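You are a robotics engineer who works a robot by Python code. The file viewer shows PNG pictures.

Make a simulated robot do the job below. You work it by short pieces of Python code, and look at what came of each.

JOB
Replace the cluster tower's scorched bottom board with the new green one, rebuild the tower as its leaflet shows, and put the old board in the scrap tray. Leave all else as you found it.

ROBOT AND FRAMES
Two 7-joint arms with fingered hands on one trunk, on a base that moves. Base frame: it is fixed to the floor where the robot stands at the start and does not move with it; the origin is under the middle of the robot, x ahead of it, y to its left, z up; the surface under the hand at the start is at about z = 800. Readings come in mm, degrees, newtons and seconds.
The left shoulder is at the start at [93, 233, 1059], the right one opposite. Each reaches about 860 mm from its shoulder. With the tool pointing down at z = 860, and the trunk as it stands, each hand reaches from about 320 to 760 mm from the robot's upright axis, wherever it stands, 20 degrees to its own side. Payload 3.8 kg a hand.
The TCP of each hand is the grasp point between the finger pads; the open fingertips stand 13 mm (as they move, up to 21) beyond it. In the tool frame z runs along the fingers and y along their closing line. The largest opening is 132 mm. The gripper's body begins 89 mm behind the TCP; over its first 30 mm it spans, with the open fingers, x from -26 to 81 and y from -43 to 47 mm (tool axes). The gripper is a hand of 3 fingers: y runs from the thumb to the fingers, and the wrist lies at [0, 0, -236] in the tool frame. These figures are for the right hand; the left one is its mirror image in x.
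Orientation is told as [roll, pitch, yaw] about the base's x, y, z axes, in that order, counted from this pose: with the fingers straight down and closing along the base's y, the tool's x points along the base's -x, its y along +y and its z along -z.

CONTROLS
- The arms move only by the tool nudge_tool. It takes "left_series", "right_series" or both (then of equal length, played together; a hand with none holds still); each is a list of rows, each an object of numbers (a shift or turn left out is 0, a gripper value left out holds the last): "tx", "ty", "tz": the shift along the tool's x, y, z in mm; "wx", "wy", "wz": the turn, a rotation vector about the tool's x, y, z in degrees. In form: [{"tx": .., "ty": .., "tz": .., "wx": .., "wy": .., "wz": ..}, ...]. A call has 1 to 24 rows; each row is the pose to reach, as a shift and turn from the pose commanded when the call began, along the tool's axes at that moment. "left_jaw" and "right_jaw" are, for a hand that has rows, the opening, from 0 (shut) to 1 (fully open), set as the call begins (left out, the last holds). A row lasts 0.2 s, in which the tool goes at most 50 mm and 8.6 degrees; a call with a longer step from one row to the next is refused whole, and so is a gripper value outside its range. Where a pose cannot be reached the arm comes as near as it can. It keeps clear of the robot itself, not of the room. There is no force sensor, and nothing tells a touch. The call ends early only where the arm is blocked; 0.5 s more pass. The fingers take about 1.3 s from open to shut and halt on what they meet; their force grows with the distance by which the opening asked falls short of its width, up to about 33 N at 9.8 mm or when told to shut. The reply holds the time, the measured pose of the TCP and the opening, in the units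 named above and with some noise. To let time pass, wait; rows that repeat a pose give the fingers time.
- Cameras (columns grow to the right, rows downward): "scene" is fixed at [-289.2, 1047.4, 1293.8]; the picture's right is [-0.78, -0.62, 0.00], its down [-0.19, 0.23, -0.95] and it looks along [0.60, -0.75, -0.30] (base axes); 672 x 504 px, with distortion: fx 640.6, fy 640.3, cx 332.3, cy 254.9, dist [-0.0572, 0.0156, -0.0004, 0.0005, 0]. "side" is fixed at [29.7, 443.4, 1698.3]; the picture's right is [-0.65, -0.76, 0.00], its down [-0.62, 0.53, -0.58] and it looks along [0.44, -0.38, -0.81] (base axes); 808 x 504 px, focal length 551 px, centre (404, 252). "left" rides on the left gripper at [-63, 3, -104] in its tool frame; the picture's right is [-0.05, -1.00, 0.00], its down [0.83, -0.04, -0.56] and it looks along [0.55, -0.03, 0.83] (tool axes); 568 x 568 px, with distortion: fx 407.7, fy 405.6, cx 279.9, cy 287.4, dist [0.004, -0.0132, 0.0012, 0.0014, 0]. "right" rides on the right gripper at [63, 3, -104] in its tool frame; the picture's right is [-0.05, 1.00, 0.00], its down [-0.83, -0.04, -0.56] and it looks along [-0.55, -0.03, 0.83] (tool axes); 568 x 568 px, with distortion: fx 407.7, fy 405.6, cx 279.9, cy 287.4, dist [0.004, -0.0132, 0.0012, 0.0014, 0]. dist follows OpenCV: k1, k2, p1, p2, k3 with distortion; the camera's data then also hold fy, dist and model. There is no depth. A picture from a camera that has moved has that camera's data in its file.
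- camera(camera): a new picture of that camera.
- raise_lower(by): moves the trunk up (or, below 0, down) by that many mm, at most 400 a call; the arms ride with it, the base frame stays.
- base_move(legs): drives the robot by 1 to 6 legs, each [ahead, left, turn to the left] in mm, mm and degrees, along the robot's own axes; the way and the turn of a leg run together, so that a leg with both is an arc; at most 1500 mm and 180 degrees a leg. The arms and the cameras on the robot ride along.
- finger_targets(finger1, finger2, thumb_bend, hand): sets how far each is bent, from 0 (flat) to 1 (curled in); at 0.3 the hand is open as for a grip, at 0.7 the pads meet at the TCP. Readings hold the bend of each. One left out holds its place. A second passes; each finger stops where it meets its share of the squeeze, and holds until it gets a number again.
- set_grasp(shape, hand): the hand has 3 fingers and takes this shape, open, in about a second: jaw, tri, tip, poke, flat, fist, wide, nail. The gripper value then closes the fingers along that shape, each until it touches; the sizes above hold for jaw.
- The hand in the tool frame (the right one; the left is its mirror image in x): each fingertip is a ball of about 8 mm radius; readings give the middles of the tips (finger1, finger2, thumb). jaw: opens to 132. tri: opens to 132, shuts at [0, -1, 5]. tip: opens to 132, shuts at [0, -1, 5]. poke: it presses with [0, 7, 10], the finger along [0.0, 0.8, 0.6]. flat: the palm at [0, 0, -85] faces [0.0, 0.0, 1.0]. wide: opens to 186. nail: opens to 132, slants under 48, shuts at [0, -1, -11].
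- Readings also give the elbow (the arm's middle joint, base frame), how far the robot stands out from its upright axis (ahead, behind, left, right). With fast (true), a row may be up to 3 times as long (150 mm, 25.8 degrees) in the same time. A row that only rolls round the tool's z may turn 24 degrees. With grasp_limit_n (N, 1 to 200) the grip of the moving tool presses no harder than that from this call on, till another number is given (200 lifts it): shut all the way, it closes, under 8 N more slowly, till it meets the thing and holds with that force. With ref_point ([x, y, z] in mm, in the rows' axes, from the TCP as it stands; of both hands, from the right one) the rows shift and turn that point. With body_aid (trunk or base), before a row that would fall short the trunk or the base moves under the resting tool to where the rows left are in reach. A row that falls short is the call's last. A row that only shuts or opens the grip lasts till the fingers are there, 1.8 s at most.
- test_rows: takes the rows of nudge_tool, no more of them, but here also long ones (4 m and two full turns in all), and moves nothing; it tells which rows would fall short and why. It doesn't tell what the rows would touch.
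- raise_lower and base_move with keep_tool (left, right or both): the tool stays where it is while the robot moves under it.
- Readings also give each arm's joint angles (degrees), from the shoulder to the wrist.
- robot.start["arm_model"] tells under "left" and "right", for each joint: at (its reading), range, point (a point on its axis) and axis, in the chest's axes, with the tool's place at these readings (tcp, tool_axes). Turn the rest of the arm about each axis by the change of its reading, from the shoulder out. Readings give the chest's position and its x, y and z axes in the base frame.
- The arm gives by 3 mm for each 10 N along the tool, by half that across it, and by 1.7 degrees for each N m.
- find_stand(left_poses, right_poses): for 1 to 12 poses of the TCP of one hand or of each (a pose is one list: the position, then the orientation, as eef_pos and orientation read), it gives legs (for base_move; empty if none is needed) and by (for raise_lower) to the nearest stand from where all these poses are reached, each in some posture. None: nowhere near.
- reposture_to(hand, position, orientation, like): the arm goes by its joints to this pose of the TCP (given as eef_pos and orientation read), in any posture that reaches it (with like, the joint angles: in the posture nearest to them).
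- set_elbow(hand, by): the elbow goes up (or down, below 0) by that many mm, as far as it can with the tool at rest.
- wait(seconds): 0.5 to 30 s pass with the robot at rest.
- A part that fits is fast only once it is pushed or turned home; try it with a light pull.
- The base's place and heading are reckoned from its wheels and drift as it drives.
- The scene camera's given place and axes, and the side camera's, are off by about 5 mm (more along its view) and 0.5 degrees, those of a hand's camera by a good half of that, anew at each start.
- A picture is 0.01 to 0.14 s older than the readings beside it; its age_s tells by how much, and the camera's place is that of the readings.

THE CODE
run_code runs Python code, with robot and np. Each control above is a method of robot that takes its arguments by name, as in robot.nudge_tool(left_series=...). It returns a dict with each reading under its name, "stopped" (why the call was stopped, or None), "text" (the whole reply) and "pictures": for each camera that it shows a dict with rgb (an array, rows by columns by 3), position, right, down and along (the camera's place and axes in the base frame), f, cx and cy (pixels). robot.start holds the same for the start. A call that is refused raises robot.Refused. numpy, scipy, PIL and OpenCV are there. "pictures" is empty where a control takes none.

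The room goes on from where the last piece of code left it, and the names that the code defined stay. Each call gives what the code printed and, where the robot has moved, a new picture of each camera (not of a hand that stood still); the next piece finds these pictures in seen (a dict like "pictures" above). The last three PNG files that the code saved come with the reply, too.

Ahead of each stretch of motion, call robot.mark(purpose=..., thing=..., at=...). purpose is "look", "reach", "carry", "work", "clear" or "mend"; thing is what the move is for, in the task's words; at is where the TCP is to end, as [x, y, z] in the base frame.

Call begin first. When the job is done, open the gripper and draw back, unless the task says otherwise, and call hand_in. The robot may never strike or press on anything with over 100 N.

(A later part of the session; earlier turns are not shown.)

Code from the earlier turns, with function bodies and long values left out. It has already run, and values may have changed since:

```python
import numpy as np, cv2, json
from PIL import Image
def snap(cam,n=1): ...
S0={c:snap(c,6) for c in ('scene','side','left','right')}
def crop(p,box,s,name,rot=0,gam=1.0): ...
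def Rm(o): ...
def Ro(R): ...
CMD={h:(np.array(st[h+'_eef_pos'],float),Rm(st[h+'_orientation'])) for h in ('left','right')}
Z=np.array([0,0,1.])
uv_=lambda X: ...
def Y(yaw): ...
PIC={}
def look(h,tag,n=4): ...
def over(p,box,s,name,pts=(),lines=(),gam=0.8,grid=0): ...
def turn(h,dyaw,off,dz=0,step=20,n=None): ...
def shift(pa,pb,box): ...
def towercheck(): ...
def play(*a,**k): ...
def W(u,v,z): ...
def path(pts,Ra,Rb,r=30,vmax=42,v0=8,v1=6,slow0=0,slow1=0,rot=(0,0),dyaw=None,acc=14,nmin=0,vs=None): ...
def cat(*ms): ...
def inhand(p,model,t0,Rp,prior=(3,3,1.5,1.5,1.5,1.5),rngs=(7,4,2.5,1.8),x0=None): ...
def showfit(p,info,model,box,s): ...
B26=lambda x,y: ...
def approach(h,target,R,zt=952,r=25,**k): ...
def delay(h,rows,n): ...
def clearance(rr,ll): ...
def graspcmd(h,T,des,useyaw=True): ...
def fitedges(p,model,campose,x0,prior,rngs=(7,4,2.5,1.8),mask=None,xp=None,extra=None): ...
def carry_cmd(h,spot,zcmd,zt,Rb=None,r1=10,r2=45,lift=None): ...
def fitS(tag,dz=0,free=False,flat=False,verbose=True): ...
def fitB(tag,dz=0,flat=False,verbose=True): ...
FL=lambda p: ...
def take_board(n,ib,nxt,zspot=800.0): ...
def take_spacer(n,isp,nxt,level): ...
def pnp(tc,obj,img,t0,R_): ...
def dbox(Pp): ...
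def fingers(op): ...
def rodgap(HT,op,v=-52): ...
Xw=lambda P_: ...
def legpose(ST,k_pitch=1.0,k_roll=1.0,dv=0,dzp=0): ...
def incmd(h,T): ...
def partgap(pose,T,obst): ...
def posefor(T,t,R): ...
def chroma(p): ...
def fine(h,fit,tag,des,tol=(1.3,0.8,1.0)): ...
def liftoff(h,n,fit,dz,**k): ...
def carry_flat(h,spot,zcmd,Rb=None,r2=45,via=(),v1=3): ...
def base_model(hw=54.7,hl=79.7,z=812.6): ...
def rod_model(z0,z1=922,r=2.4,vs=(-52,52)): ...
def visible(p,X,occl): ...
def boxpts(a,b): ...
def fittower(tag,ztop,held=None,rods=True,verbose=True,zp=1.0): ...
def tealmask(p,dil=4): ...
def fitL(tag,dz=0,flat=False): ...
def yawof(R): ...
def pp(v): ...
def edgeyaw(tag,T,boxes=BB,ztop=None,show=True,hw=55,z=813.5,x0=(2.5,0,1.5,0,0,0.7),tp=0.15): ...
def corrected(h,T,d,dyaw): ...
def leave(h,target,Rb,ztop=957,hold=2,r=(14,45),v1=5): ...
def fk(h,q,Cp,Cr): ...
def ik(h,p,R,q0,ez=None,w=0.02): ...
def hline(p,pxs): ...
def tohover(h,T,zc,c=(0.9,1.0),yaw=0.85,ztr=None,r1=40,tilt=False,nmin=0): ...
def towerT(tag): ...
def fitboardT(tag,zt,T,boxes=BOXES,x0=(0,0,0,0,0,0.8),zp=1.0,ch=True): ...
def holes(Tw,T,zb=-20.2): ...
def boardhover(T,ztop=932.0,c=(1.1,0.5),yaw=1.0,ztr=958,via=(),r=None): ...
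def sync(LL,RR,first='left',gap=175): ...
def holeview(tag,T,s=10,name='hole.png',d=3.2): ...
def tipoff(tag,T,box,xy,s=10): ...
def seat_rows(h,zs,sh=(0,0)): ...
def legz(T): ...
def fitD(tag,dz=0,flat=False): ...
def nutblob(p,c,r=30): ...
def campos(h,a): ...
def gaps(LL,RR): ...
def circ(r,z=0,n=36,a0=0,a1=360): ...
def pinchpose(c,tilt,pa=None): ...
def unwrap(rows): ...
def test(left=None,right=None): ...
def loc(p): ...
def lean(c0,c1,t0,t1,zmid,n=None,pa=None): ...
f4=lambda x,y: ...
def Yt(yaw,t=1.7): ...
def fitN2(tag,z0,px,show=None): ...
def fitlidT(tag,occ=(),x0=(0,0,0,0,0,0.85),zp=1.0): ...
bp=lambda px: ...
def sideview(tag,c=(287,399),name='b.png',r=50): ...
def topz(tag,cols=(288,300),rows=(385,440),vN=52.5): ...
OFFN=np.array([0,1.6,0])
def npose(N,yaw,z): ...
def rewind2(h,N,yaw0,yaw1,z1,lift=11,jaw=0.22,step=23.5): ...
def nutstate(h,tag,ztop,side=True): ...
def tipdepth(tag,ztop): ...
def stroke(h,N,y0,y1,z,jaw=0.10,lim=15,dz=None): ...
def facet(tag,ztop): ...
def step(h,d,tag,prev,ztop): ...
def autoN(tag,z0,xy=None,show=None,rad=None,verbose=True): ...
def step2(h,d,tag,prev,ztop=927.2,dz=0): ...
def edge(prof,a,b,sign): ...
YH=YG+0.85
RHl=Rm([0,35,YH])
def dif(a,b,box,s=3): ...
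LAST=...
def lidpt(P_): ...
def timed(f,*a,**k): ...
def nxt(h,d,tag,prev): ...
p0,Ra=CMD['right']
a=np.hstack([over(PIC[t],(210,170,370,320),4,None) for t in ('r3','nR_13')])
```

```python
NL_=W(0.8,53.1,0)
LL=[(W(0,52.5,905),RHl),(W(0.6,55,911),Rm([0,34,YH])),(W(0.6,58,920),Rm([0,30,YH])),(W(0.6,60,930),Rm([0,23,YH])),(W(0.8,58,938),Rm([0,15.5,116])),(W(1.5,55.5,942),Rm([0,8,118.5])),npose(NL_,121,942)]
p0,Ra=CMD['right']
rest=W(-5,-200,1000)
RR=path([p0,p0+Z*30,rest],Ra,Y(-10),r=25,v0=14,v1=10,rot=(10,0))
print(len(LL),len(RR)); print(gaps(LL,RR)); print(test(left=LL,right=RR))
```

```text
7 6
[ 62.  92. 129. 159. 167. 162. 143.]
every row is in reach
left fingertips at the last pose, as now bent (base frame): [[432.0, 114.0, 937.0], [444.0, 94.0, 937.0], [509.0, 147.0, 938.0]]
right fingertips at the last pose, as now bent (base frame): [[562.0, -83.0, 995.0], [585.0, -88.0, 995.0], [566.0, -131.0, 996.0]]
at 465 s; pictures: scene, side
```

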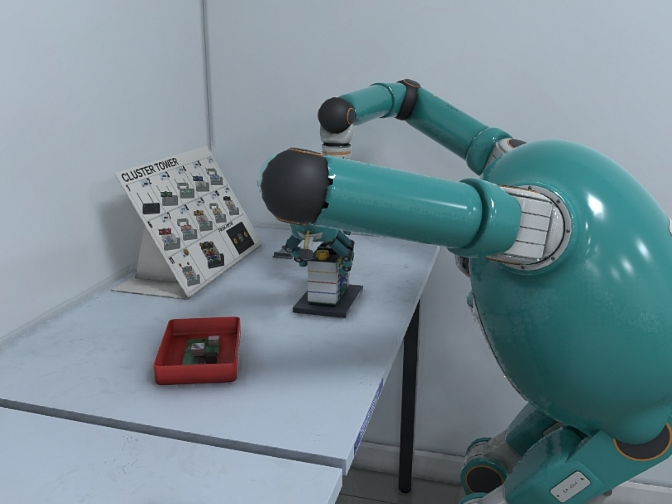

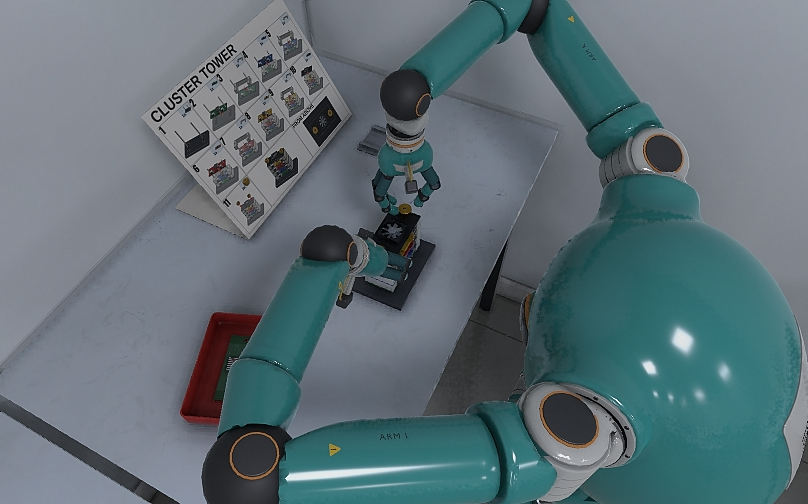

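```python
robot.mark(purpose='reach',thing='left thumb nut',at=[float(x) for x in npose(NL_,121,926.8)[0]])
timed(play,left=LL,right=RR,lj=0.55,rj=0.5,tag='swap'); print('right elbow',uv_(LAST['right_elbow']))
fn=nutstate('left','nL_30',927.2,side=False); print(facet('nL_30',927.2),tipdepth('nL_30',927.2))
axl=PIC['nL_30']['cmd'][0]+PIC['nL_30']['cmd'][1]@fn['c']; NL_=np.r_[(0.5*axl+0.5*NL_)[:2],0]
timed(play,left=[npose(NL_,121,939),npose(NL_,121,934),npose(NL_,121,929.5),npose(NL_,121,926.8)],lj=0.22,tag='down')
fn=nutstate('left','nL_31',927.2,side=False); print(facet('nL_31',927.2),tipdepth('nL_31',927.2))
crop(PIC['nL_31'],(170,170,370,350),4,'a.png',gam=0.8)
```

```text
swap right t 467.2 pos [ 570.1 -109.6 1000.7] ori [-0.2, -0.2, -10.2] err [ 0.94 -0.54  0.7 ] [-0.23 -0.16 -0.2 ] w 65.4 tips [[11.6, 41.3, 5.5], [-12.2, 40.8, 3.9], [-0.2, -41.2, 4.1]] q [136.1, 88.1, -82.3, 115.4, 115.7, -97.2, 1.9]
swap left t 467.2 pos [472.7 126.2 943.6] ori [0.1, -0.1, 121.2] err [-1.45  0.33  1.6 ] [0.03 0.14 0.2 ] w 72.0 tips [[-12.2, 44.8, 4.6], [12.4, 44.5, 4.6], [0.0, -44.8, 4.3]] q [143.9, 46.8, -93.7, 103.0, -63.1, 79.1, 89.0]
  wall 1.5 sim 2.1
right elbow [-183.68 -432.11 1190.3 ]
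nL_30 nut in tool [ 1.31  0.84 16.54] r 12.31 68 | axis (cmd frame) [ 1.72 51.9 ] tcp z 943.7 cmd 942.0 t 467.2
(17.3, 0.13) 1.61
down left t 468.4 pos [473.9 125.2 926.2] ori [0.1, -0.1, 121.2] err [-0.91 -0.31 -0.6 ] [0.03 0.14 0.2 ] w 32.7 tips [[-11.6, 23.7, 5.9], [12.1, 22.6, 4.7], [-0.6, -24.0, 4.5]] q [142.5, 46.2, -94.5, 103.6, -64.7, 77.5, 89.6]
  wall 1.1 sim 1.2
nL_31 nut in tool [-0.82  1.65 -0.75] r 12.22 62 | axis (cmd frame) [ 1.11 53.31] tcp z 926.4 cmd 926.8 t 468.4
(17.5, 0.13) 1.52
at 468 s; pictures: scene, right, left, side, a.png
```

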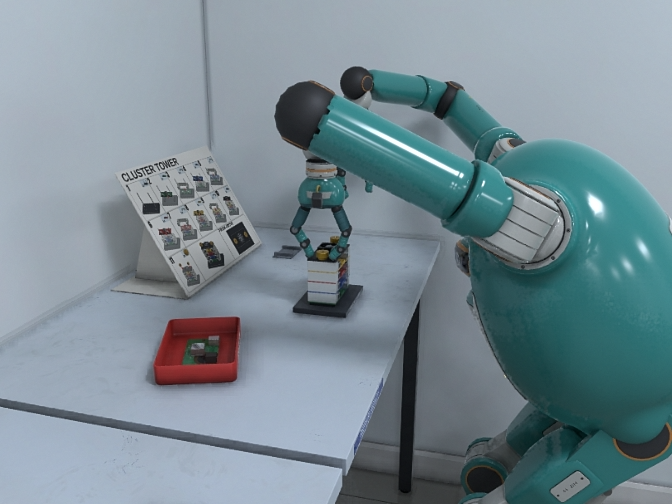

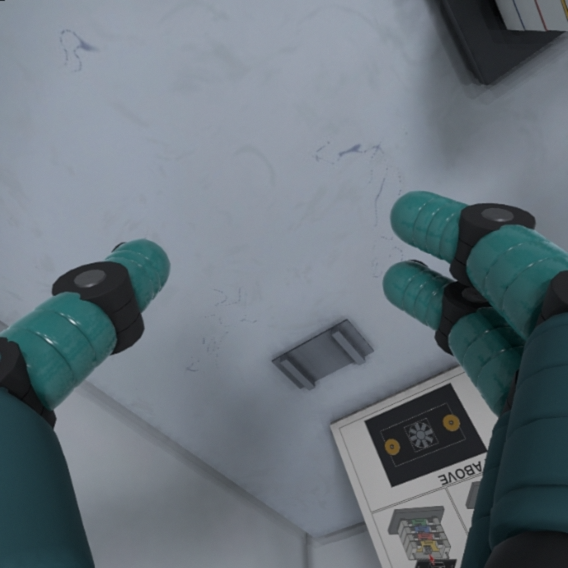

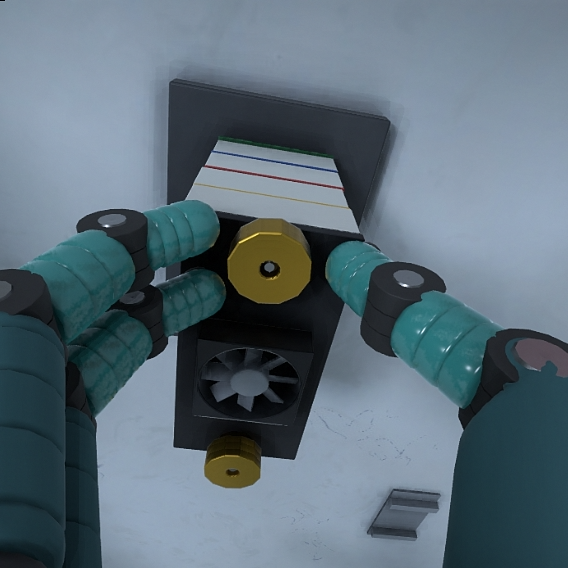

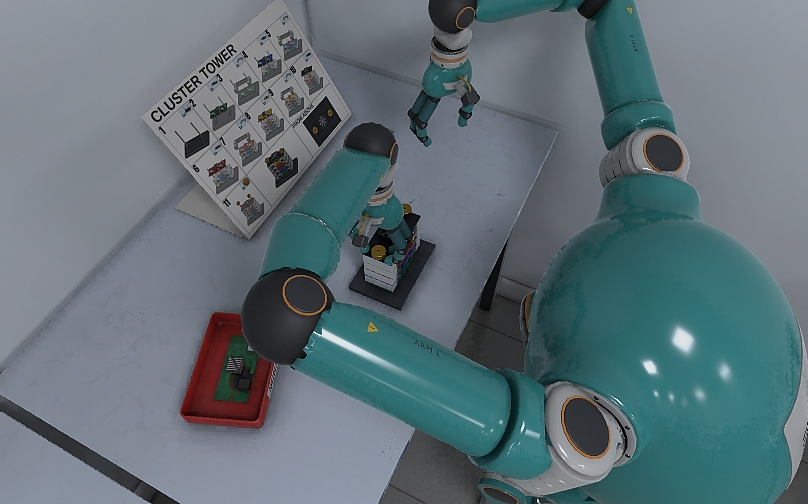

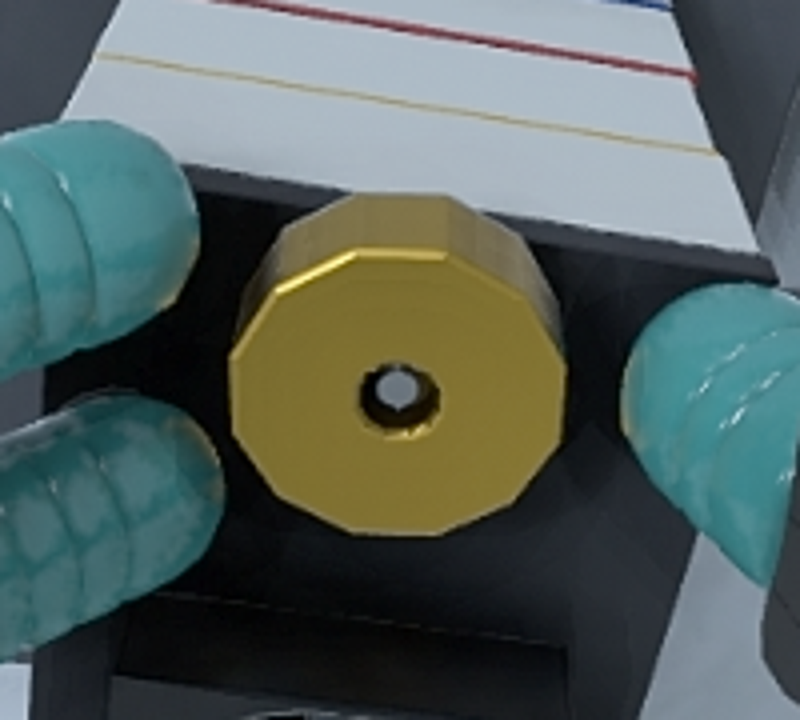

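```python
NL_=W(1.15,53.1,0)
robot.mark(purpose='work',thing='left thumb nut',at=[float(x) for x in npose(NL_,61,927.6)[0]])
timed(play,left=[npose(NL_,121,927.6)]*3,lj=0.11,grasp_limit_n=12,tag='grip')
look('left','nL_32',4); print(facet('nL_32',927.2))
def nxtL(d,tag,prev,step=15):
    timed(play,left=turn('left',d,OFFN[:2],dz=0,step=step),tag='turn')
    look('left',tag,4); f0,f1=facet(prev,927.2)[0],facet(tag,927.2)
    print(tag,'flats',f1,'if it followed',round((f0+d)%30,1),'if it stood',f0,'depth',tipdepth(tag,927.2))
    a=np.hstack([over(PIC[t],(190,195,350,335),4,None) for t in (prev,tag)]); Image.fromarray(a).save('a.png'); towercheck()
if LAST['left_eef_pos'][2]<930: nxtL(-15,'nL_33','nL_32')
```

```text
grip left t 469.5 pos [473.9 125.6 926.6] ori [0.1, 0.0, 121.2] err [-0.57 -0.41 -1.  ] [-0.05  0.09  0.2 ] w 18.1 tips [[-12.2, 16.0, 4.9], [12.4, 16.2, 4.8], [0.6, -16.5, 3.9]] q [142.5, 46.3, -94.4, 103.7, -64.7, 77.5, 89.6]
  wall 2.0 sim 1.1
(17.4, 0.08)
turn left t 470.1 pos [474.4 124.9 926.4] ori [0.0, 0.0, 106.3] err [-0.24 -0.73 -1.2 ] [0.  0.  0.3] w 17.9 tips [[-12.2, 16.0, 4.9], [11.9, 14.8, 5.0], [-0.2, -15.9, 2.9]] q [140.7, 46.3, -92.1, 103.5, -66.0, 79.1, 75.4]
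  wall 1.5 sim 0.6
nL_33 flats (9.0, 0.16) if it followed 2.4 if it stood 17.4 depth 1.64
[('side FL', array([-0.13,  0.31], dtype=float32), 0.99), ('side NL', array([ 0.1 , -0.24], dtype=float32), 0.99), ('side NR', array([-0.67, -0.53], dtype=float32), 0.99), ('scene FL', array([0.03, 0.05], dtype=float32), 0.99), ('scene NL', array([-0.09, -0.15], dtype=float32), 0.99), ('scene NR', array([-0.81, -0.14], dtype=float32), 0.99)]
at 470 s; pictures: scene, left, side, a.png
```

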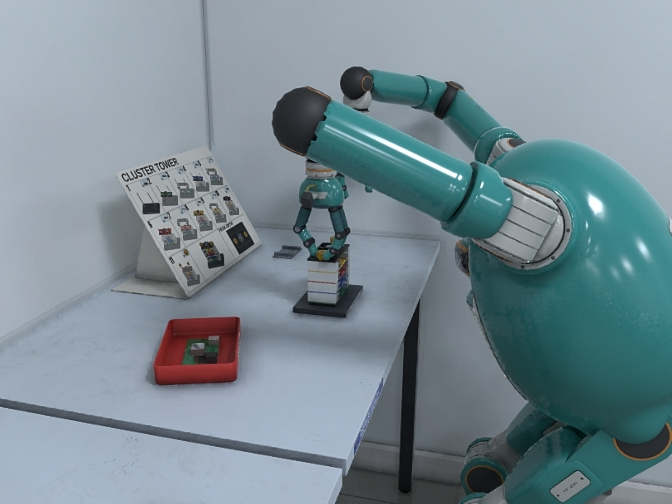

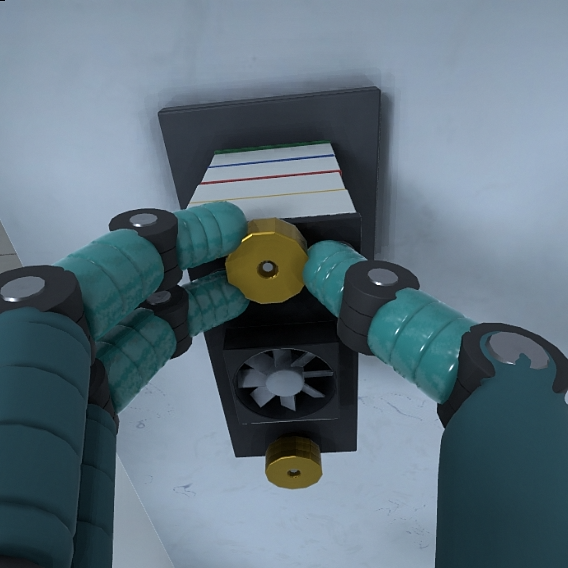

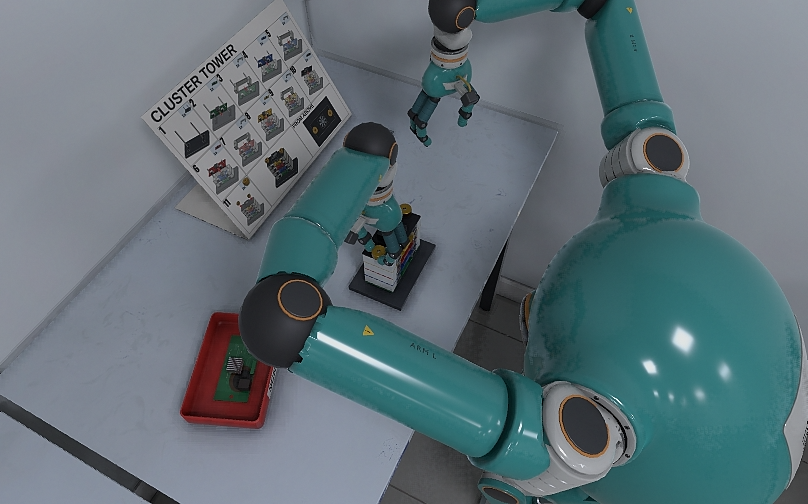

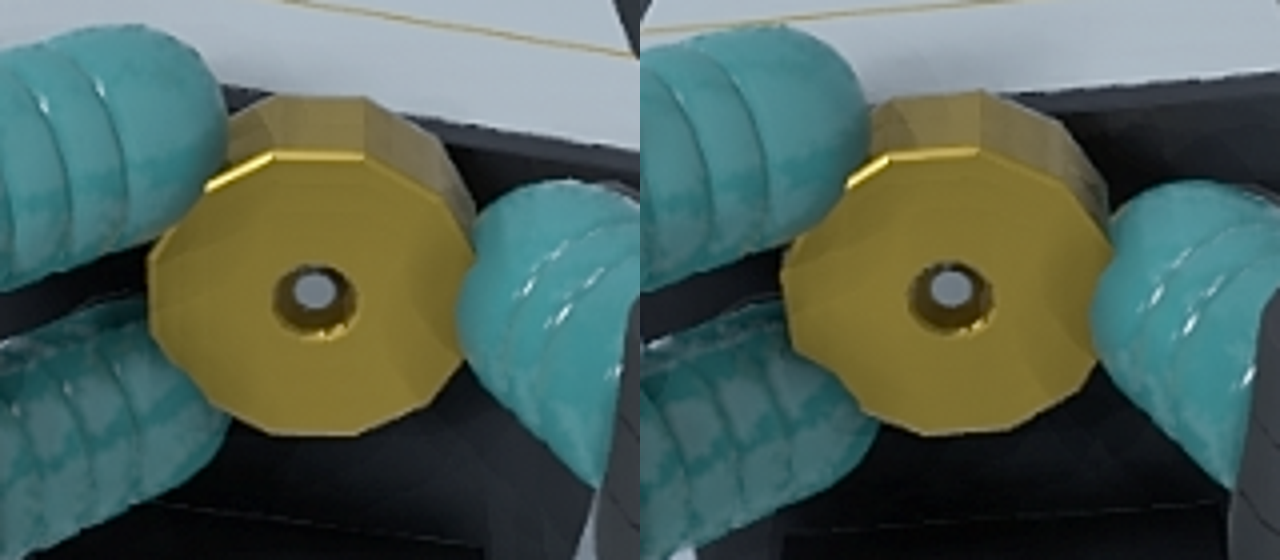

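```python
nxtL(-25,'nL_34','nL_33',step=13)
```

```text
turn left t 470.9 pos [474.2 122.8 926.8] ori [0.1, 0.2, 81.4] err [-0.48 -2.14 -0.8 ] [-0.18  0.13  0.4 ] w 18.3 tips [[-11.6, 17.3, 4.2], [12.3, 13.9, 3.8], [-0.2, -15.9, 2.9]] q [137.8, 46.2, -88.4, 103.5, -67.9, 81.6, 51.8]
  wall 2.1 sim 0.8
nL_34 flats (0.1, 0.16) if it followed 14.0 if it stood 9.0 depth 1.53
[('side FL', array([-0.15,  0.31], dtype=float32), 0.99), ('side NL', array([ 0.1 , -0.26], dtype=float32), 0.99), ('side NR', array([-0.66, -0.52], dtype=float32), 0.99), ('scene FL', array([0.02, 0.04], dtype=float32), 0.99), ('scene NL', array([-0.08, -0.18], dtype=float32), 0.99), ('scene NR', array([-0.8 , -0.14], dtype=float32), 0.99)]
at 471 s; pictures: scene, left, side, a.png
```

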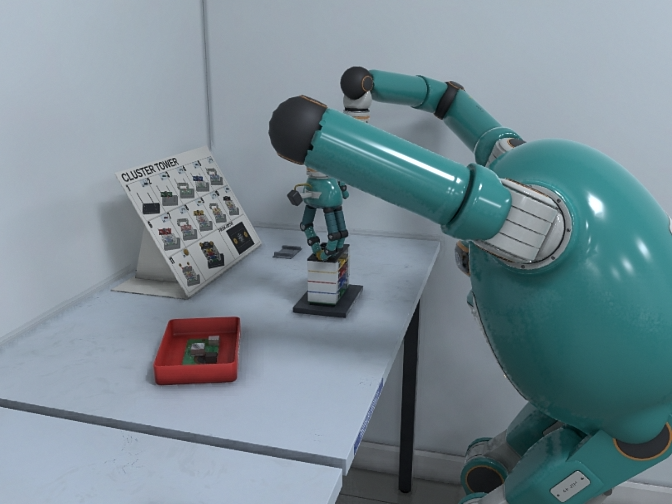

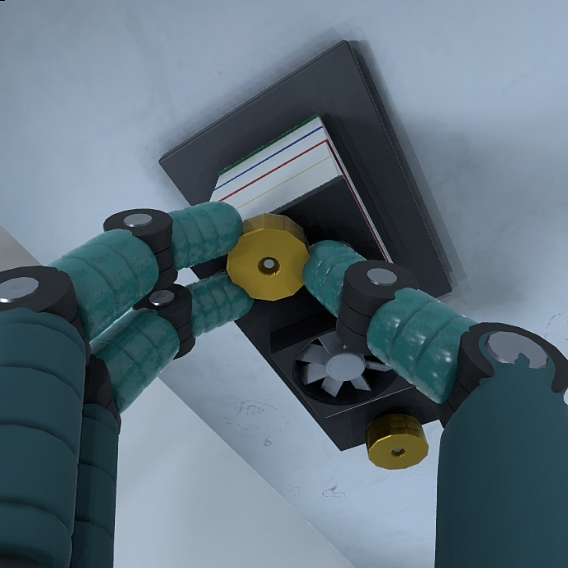

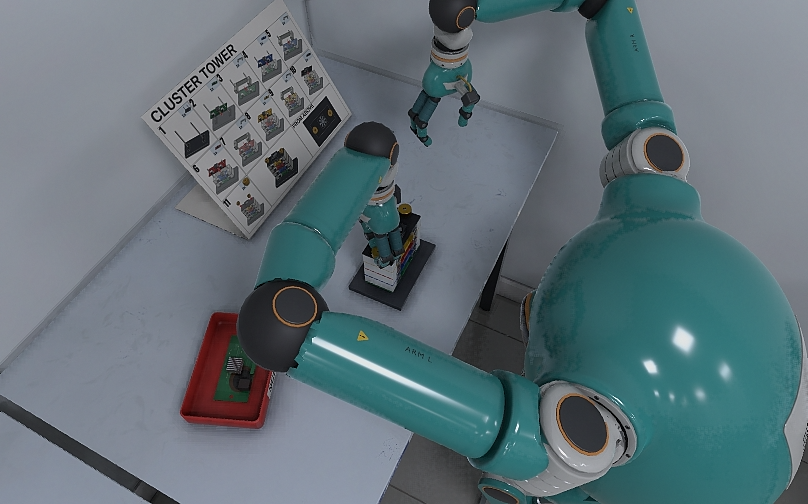

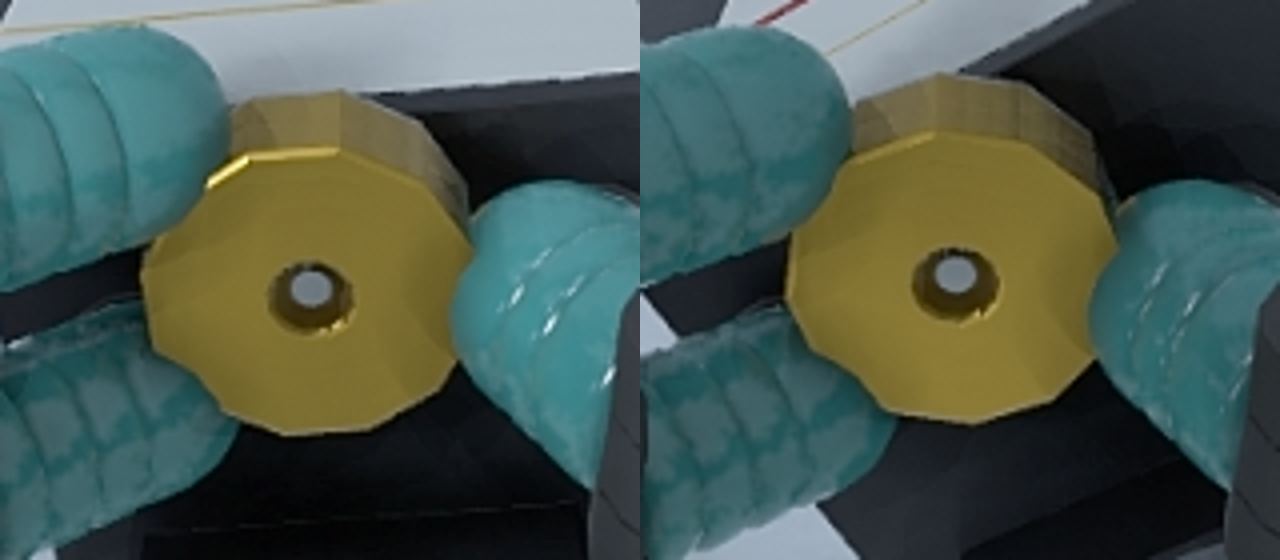

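```python
p0,Ra=CMD['left']
timed(play,left=[(p0+Z*1.2,Ra),(p0+Z*2.4,Ra)],tag='pull')
look('left','nL_35',4); print(facet('nL_35',927.2),tipdepth('nL_35',927.2))
a=np.hstack([over(PIC[t],(190,195,350,335),4,None) for t in ('nL_34','nL_35')]); Image.fromarray(a).save('a.png')
p0,Ra=CMD['left']
restL=W(-20,210,1010)
LL=[(np.r_[p0[:2],928.5],Ra),(np.r_[p0[:2],929.5],Ra)]+path([np.r_[p0[:2],929.5],np.r_[p0[:2],975],restL],Ra,Y(60),r=28,v0=7,v1=10,rot=(22,0))
for a in LL: print(uv_(a[0]).round(0),round(yawof(a[1])))
print(test(left=LL))
```

```text
pull left t 471.3 pos [474.1 122.8 928.7] ori [0.1, 0.2, 81.3] err [-0.58 -2.14 -1.3 ] [-0.18  0.13  0.3 ] w 18.2 tips [[-11.6, 17.3, 4.2], [12.3, 13.9, 3.8], [0.7, -16.1, 4.5]] q [137.9, 46.2, -88.3, 103.6, -67.8, 81.7, 51.7]
  wall 1.7 sim 0.4
(0.5, 0.16) 1.47
[  2.  52. 928.] 81
[  2.  52. 930.] 81
[  2.  52. 943.] 81
[  2.  58. 967.] 79
[ -3.  90. 983.] 75
[ -8. 129. 992.] 70
[ -14.  167. 1000.] 65
[ -18.  195. 1007.] 62
[ -20.  210. 1010.] 60
every row is in reach
left fingertips at the last pose, as now bent (base frame): [[381.0, 278.0, 1007.0], [372.0, 256.0, 1007.0], [404.0, 251.0, 1007.0]]
at 471 s; pictures: scene, side, a.png
```

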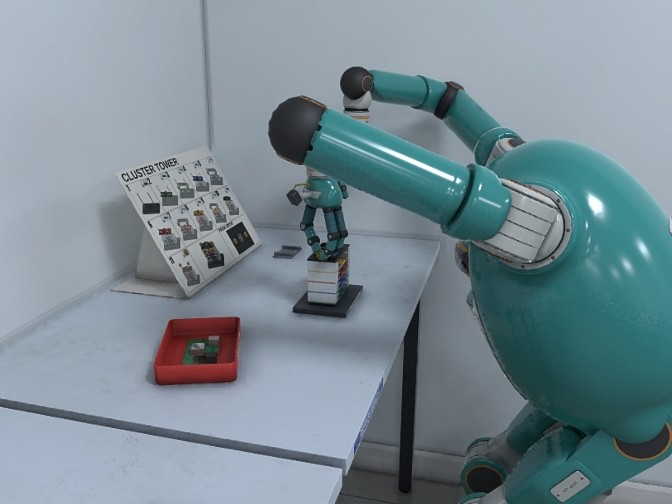

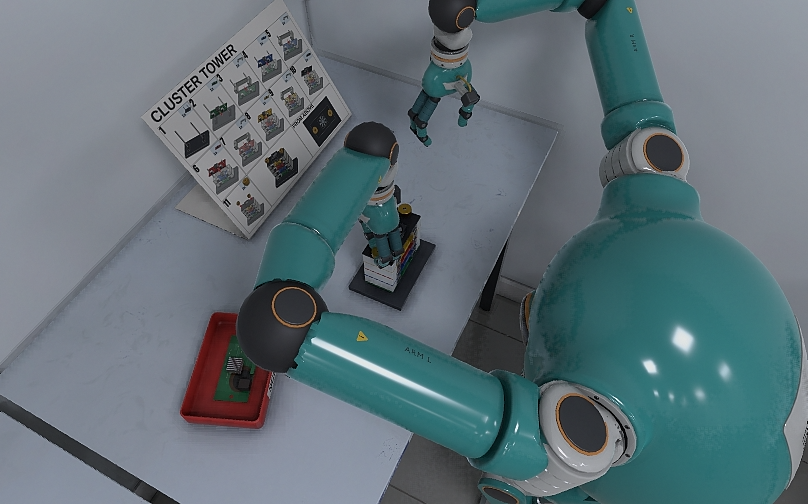

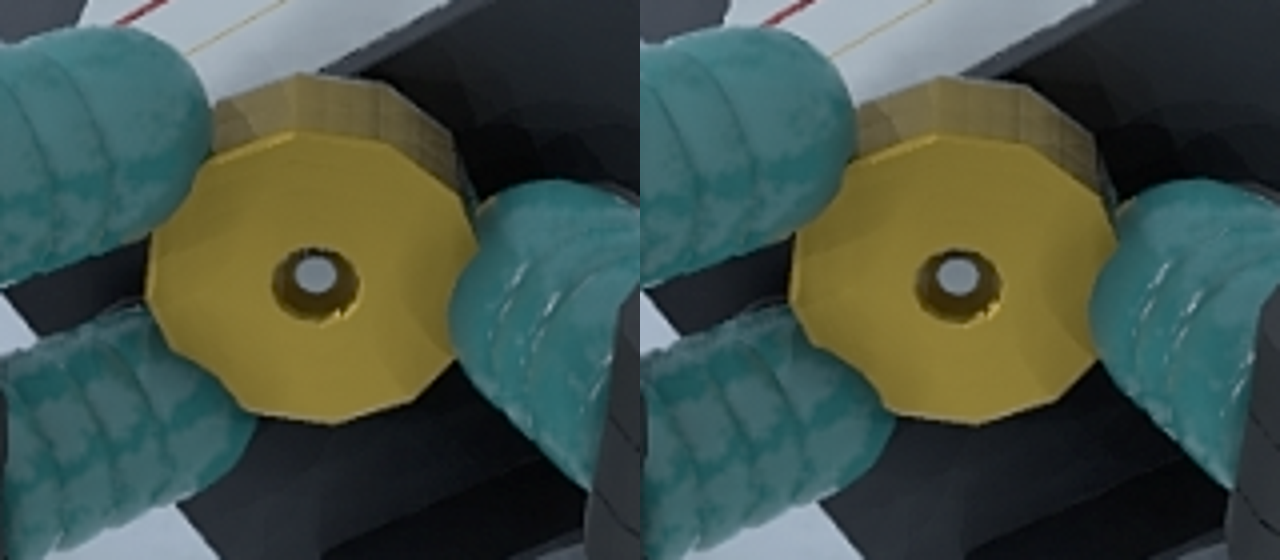

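```python
towercheck()
look('left','nL_36',4)
print(PIC['nL_34']['position'],PIC['nL_35']['position'],PIC['nL_36']['position'])
for nm,bx in (('base corner',(325,25,365,65)),('base corner 2',(145,145,185,180)),('table mark',(315,475,355,505)),('table mark 2',(235,395,285,455)),('right nut',(365,410,430,470))):
    try: print(nm,shift(PIC['nL_34'],PIC['nL_36'],bx))
    except Exception as e: print(nm,e)
```

```text
[('side FL', array([-0.15,  0.29], dtype=float32), 0.99), ('side NL', array([ 0.1 , -0.25], dtype=float32), 0.99), ('side NR', array([-0.67, -0.53], dtype=float32), 0.99), ('scene FL', array([0.01, 0.06], dtype=float32), 0.99), ('scene NL', array([-0.06, -0.17], dtype=float32), 0.99), ('scene NR', array([-0.81, -0.14], dtype=float32), 0.99)]
[ 478.2  184.5 1030.5] [ 479.9  185.1 1030.4] [ 479.9  185.1 1030.4]
base corner (array([-0.12,  0.82], dtype=float32), 0.98)
base corner 2 (array([0.96, 0.84], dtype=float32), 0.99)
table mark (array([ 1.09, -0.39], dtype=float32), 0.98)
table mark 2 (array([ 1.16, -0.21], dtype=float32), 0.97)
right nut (array([ 0.45, -0.71], dtype=float32), 0.98)
at 471 s; pictures: none, as the robot has not moved
```

```python
robot.mark(purpose='clear',thing='cluster tower',at=[float(x) for x in restL])
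timed(play,left=LL,lj=0.5,tag='away')
s=snap('side',8); c=snap('scene',8); PIC['end_side']=s; PIC['end_scene']=c
crop(s,(330,185,460,320),6,'a.png',gam=0.8)
crop(c,(280,220,380,325),8,'b.png',gam=0.8)
crop(S0['scene'],(280,220,380,325),8,'c.png',gam=0.8)
towercheck()
```

```text
away left t 473.6 pos [ 390.   258.7 1010.6] ori [0.0, 0.4, 60.2] err [-0.69 -1.67  0.6 ] [-0.35  0.2   0.2 ] w 65.1 tips [[-12.1, 41.3, 4.9], [12.3, 41.1, 5.0], [0.2, -41.8, 4.0]] q [140.0, 75.0, -81.1, 115.7, -60.7, 94.6, 18.5]
  wall 2.9 sim 2.3
[('side FL', array([0.02, 0.01], dtype=float32), 0.67), ('side NL', array([ 0.14, -0.3 ], dtype=float32), 0.99), ('side NR', array([-0.63, -0.51], dtype=float32), 0.99), ('scene FL', array([-0.04,  0.07], dtype=float32), 1.0), ('scene NL', array([ 0.02, -0.14], dtype=float32), 0.99), ('scene NR', array([-0.81, -0.14], dtype=float32), 0.99)]
at 474 s; pictures: scene, left, side, a.png, b.png, c.png
```

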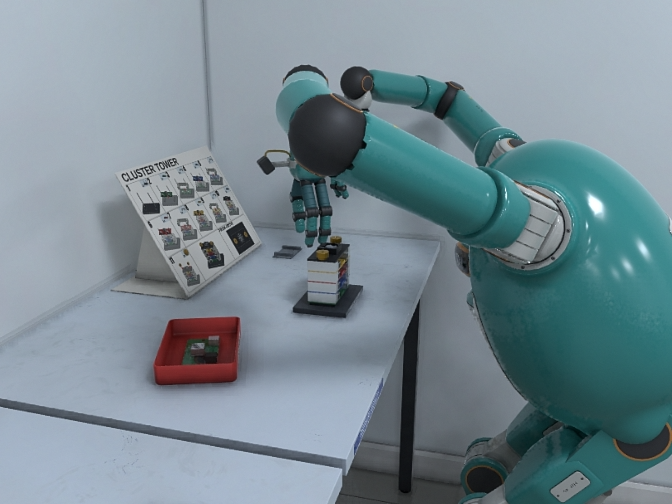

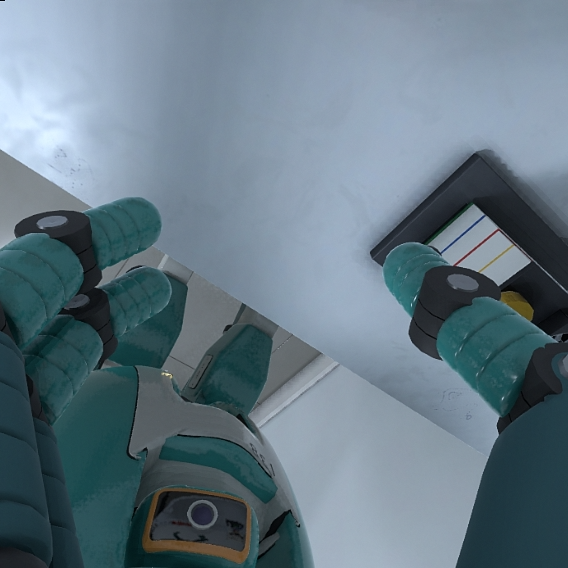

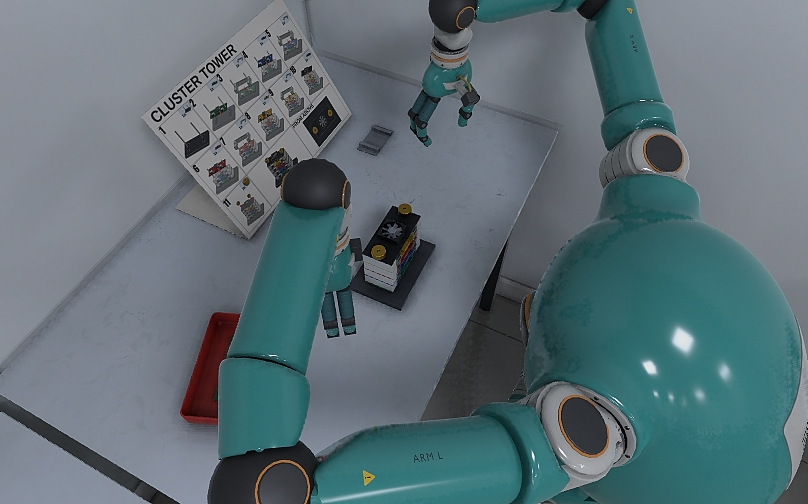

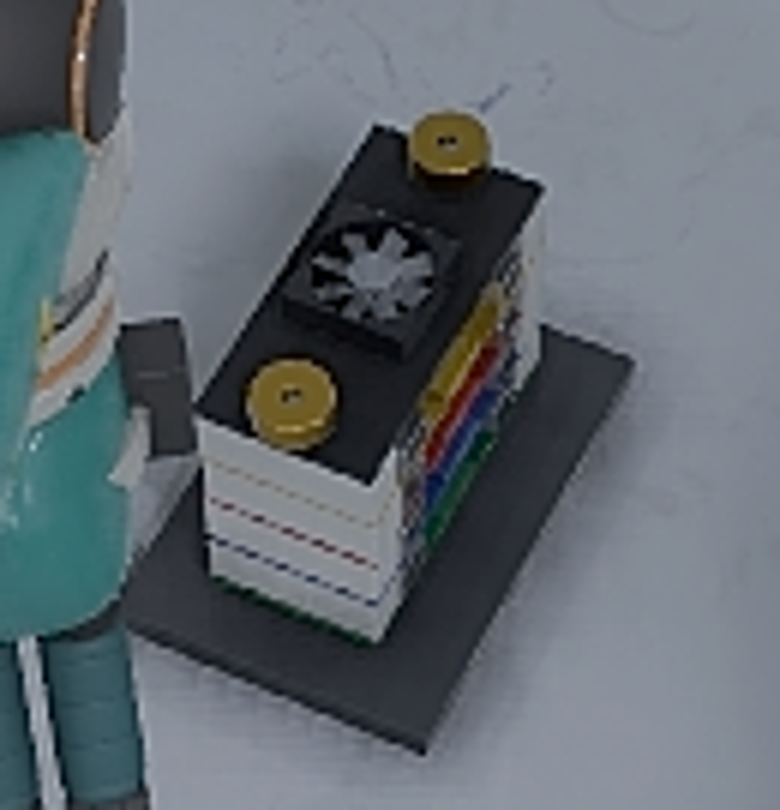

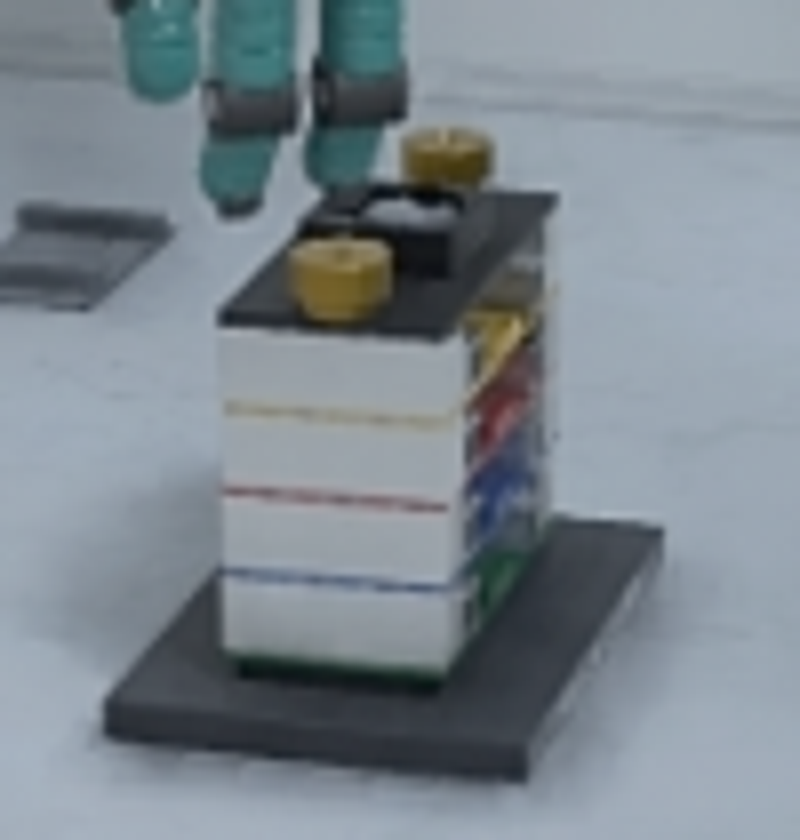

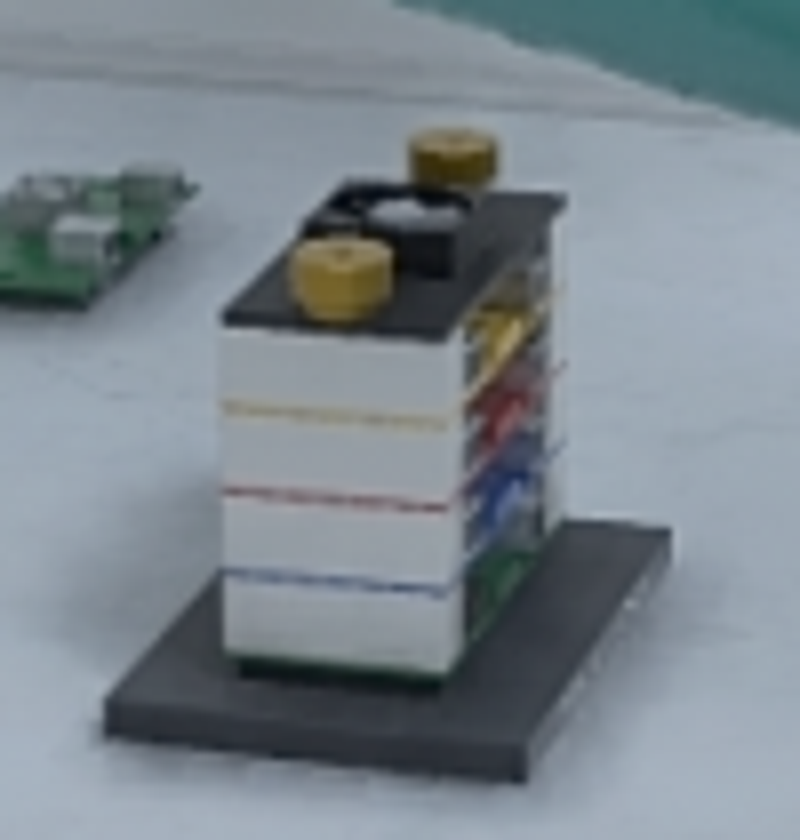

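```python
a=np.vstack([over(S0['scene'],(90,130,460,400),3,None,gam=0.85),over(PIC['end_scene'],(90,130,460,400),3,None,gam=0.85)]); Image.fromarray(a).save('a.png')
crop(PIC['nR_fs'] if False else S0['side'],(135,0,360,245),5,'b.png',gam=0.8)
crop(PIC['nR_9'],(110,440,450,568),4,'c.png',rot=180,gam=0.8)
for nm,bx in (('tray',(148,312,248,390)),('leaflet',(112,145,250,300))):
    try: print(nm,shift(S0['scene'],PIC['end_scene'],bx))
    except Exception as e: print(nm,e)
print(LAST['text'])
```

```text
tray (array([-0.  ,  0.07], dtype=float32), 0.89)
leaflet (array([-0.01, -0.  ], dtype=float32), 0.86)
clock: 473.6
left_eef_pos: [390.0, 258.7, 1010.6]
left_orientation: [0.0, 0.4, 60.2]
left_width: 65.1
left_shape: jaw
left_bend: [0.5, 0.5, 0.5]
left_fingertips: [[-12.1, 41.3, 4.9], [12.3, 41.1, 5.0], [0.2, -41.8, 4.0]]
left_joint angles: [140.0, 75.0, -81.1, 115.7, -60.7, 94.6, 18.5]
left_elbow: [177.5, 464.2, 1206.6]
right_eef_pos: [569.2, -109.3, 1001.5]
right_orientation: [-0.1, -0.2, -10.2]
right_width: 65.4
right_shape: jaw
right_bend: [0.5, 0.5, 0.5]
right_fingertips: [[11.6, 41.3, 5.5], [-12.2, 40.8, 3.9], [-0.2, -41.2, 4.1]]
right_joint angles: [136.2, 88.1, -82.3, 115.3, 115.7, -97.3, 2.0]
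right_elbow: [498.9, -399.2, 1189.1]
left joints allow a turn about the tool's z of: [200.0, -160.0]
trunk travel left (down, up): [-357.0, 125.0]
robot x, y, heading: [71.2, -51.6, 23.5]
stands out: [494.0, 280.0, 498.0, 556.0]
chest position: [112.1, -36.9, 1057.0]
chest axes: [[0.8048, 0.354, -0.4765], [-0.4026, 0.9154, 0.0001], [0.4362, 0.1917, 0.8792]]
at 474 s; pictures: a.png, b.png, c.png
```

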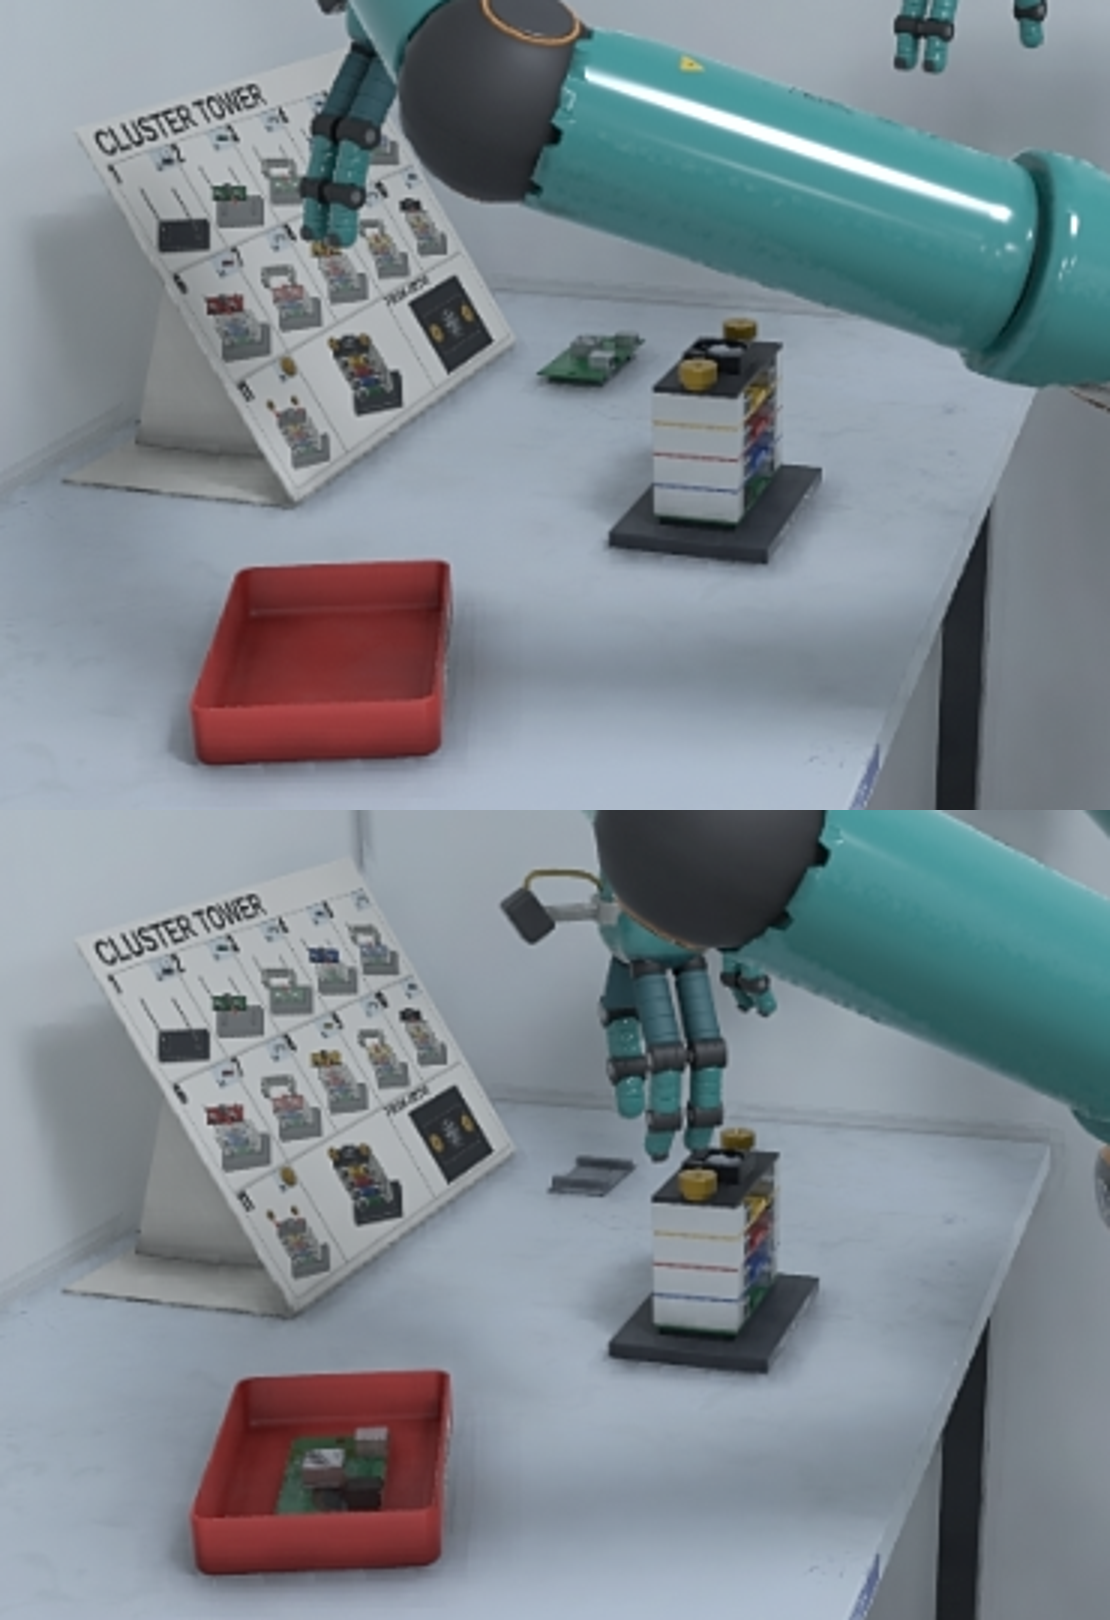

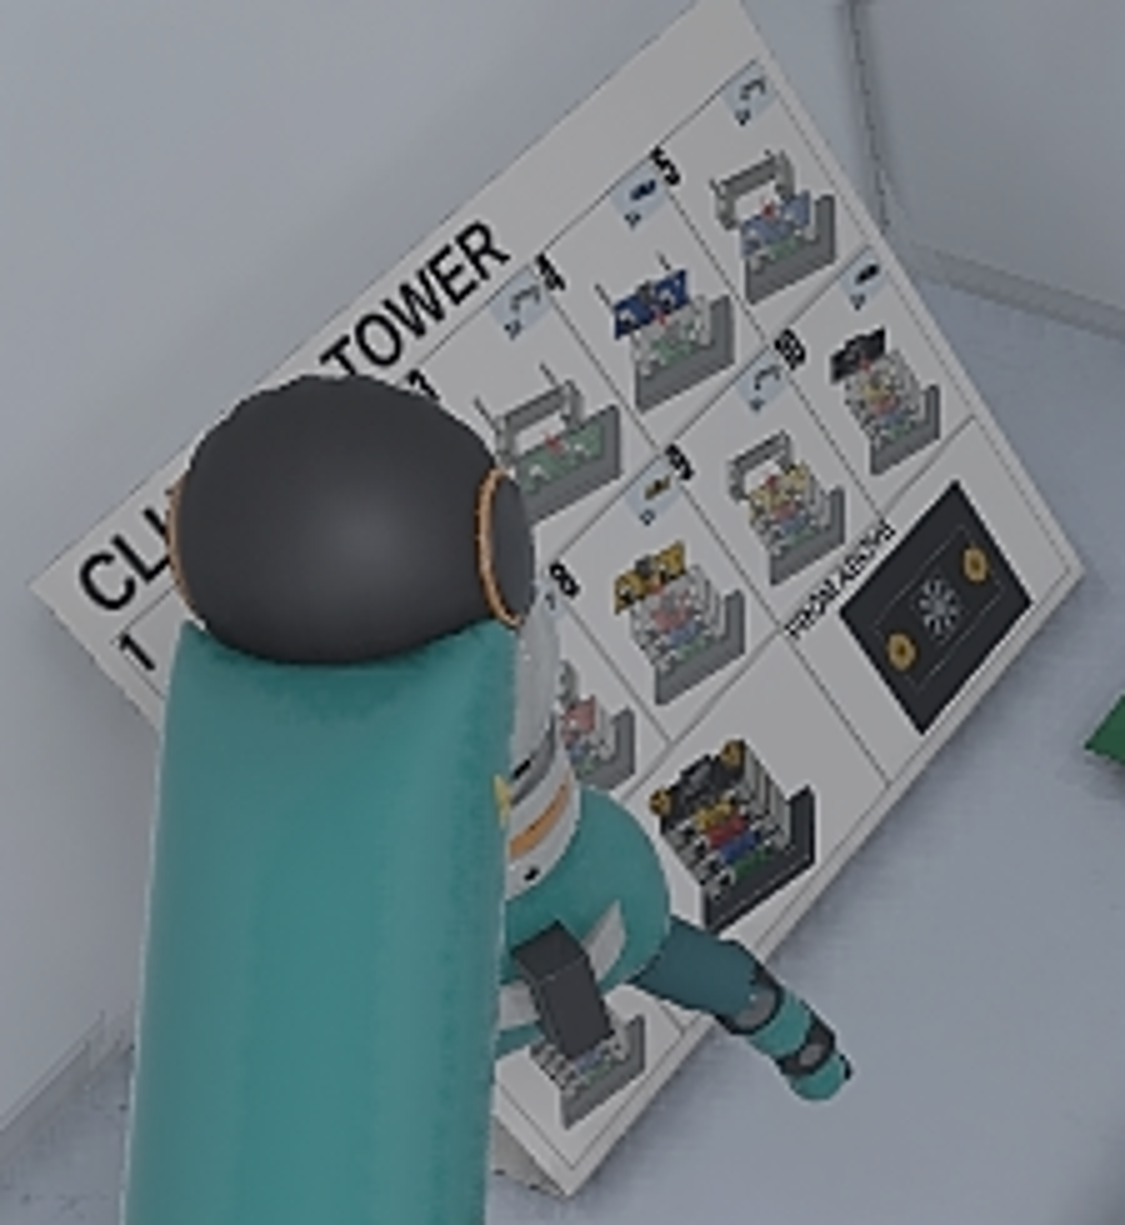

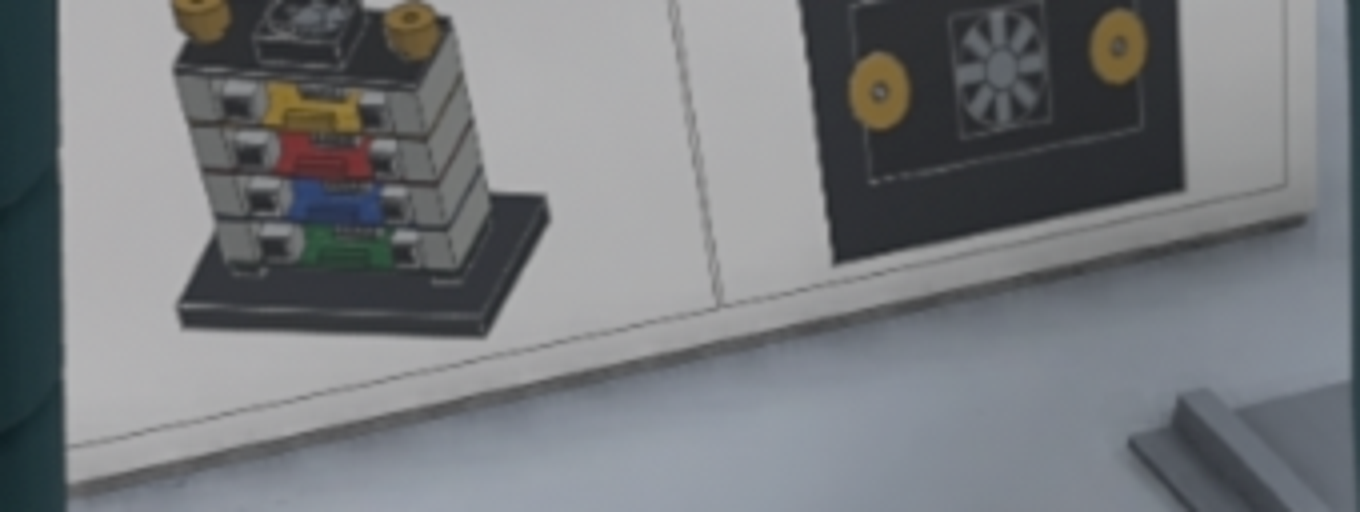

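Request:
hand_in()

```text
Handed in.
```

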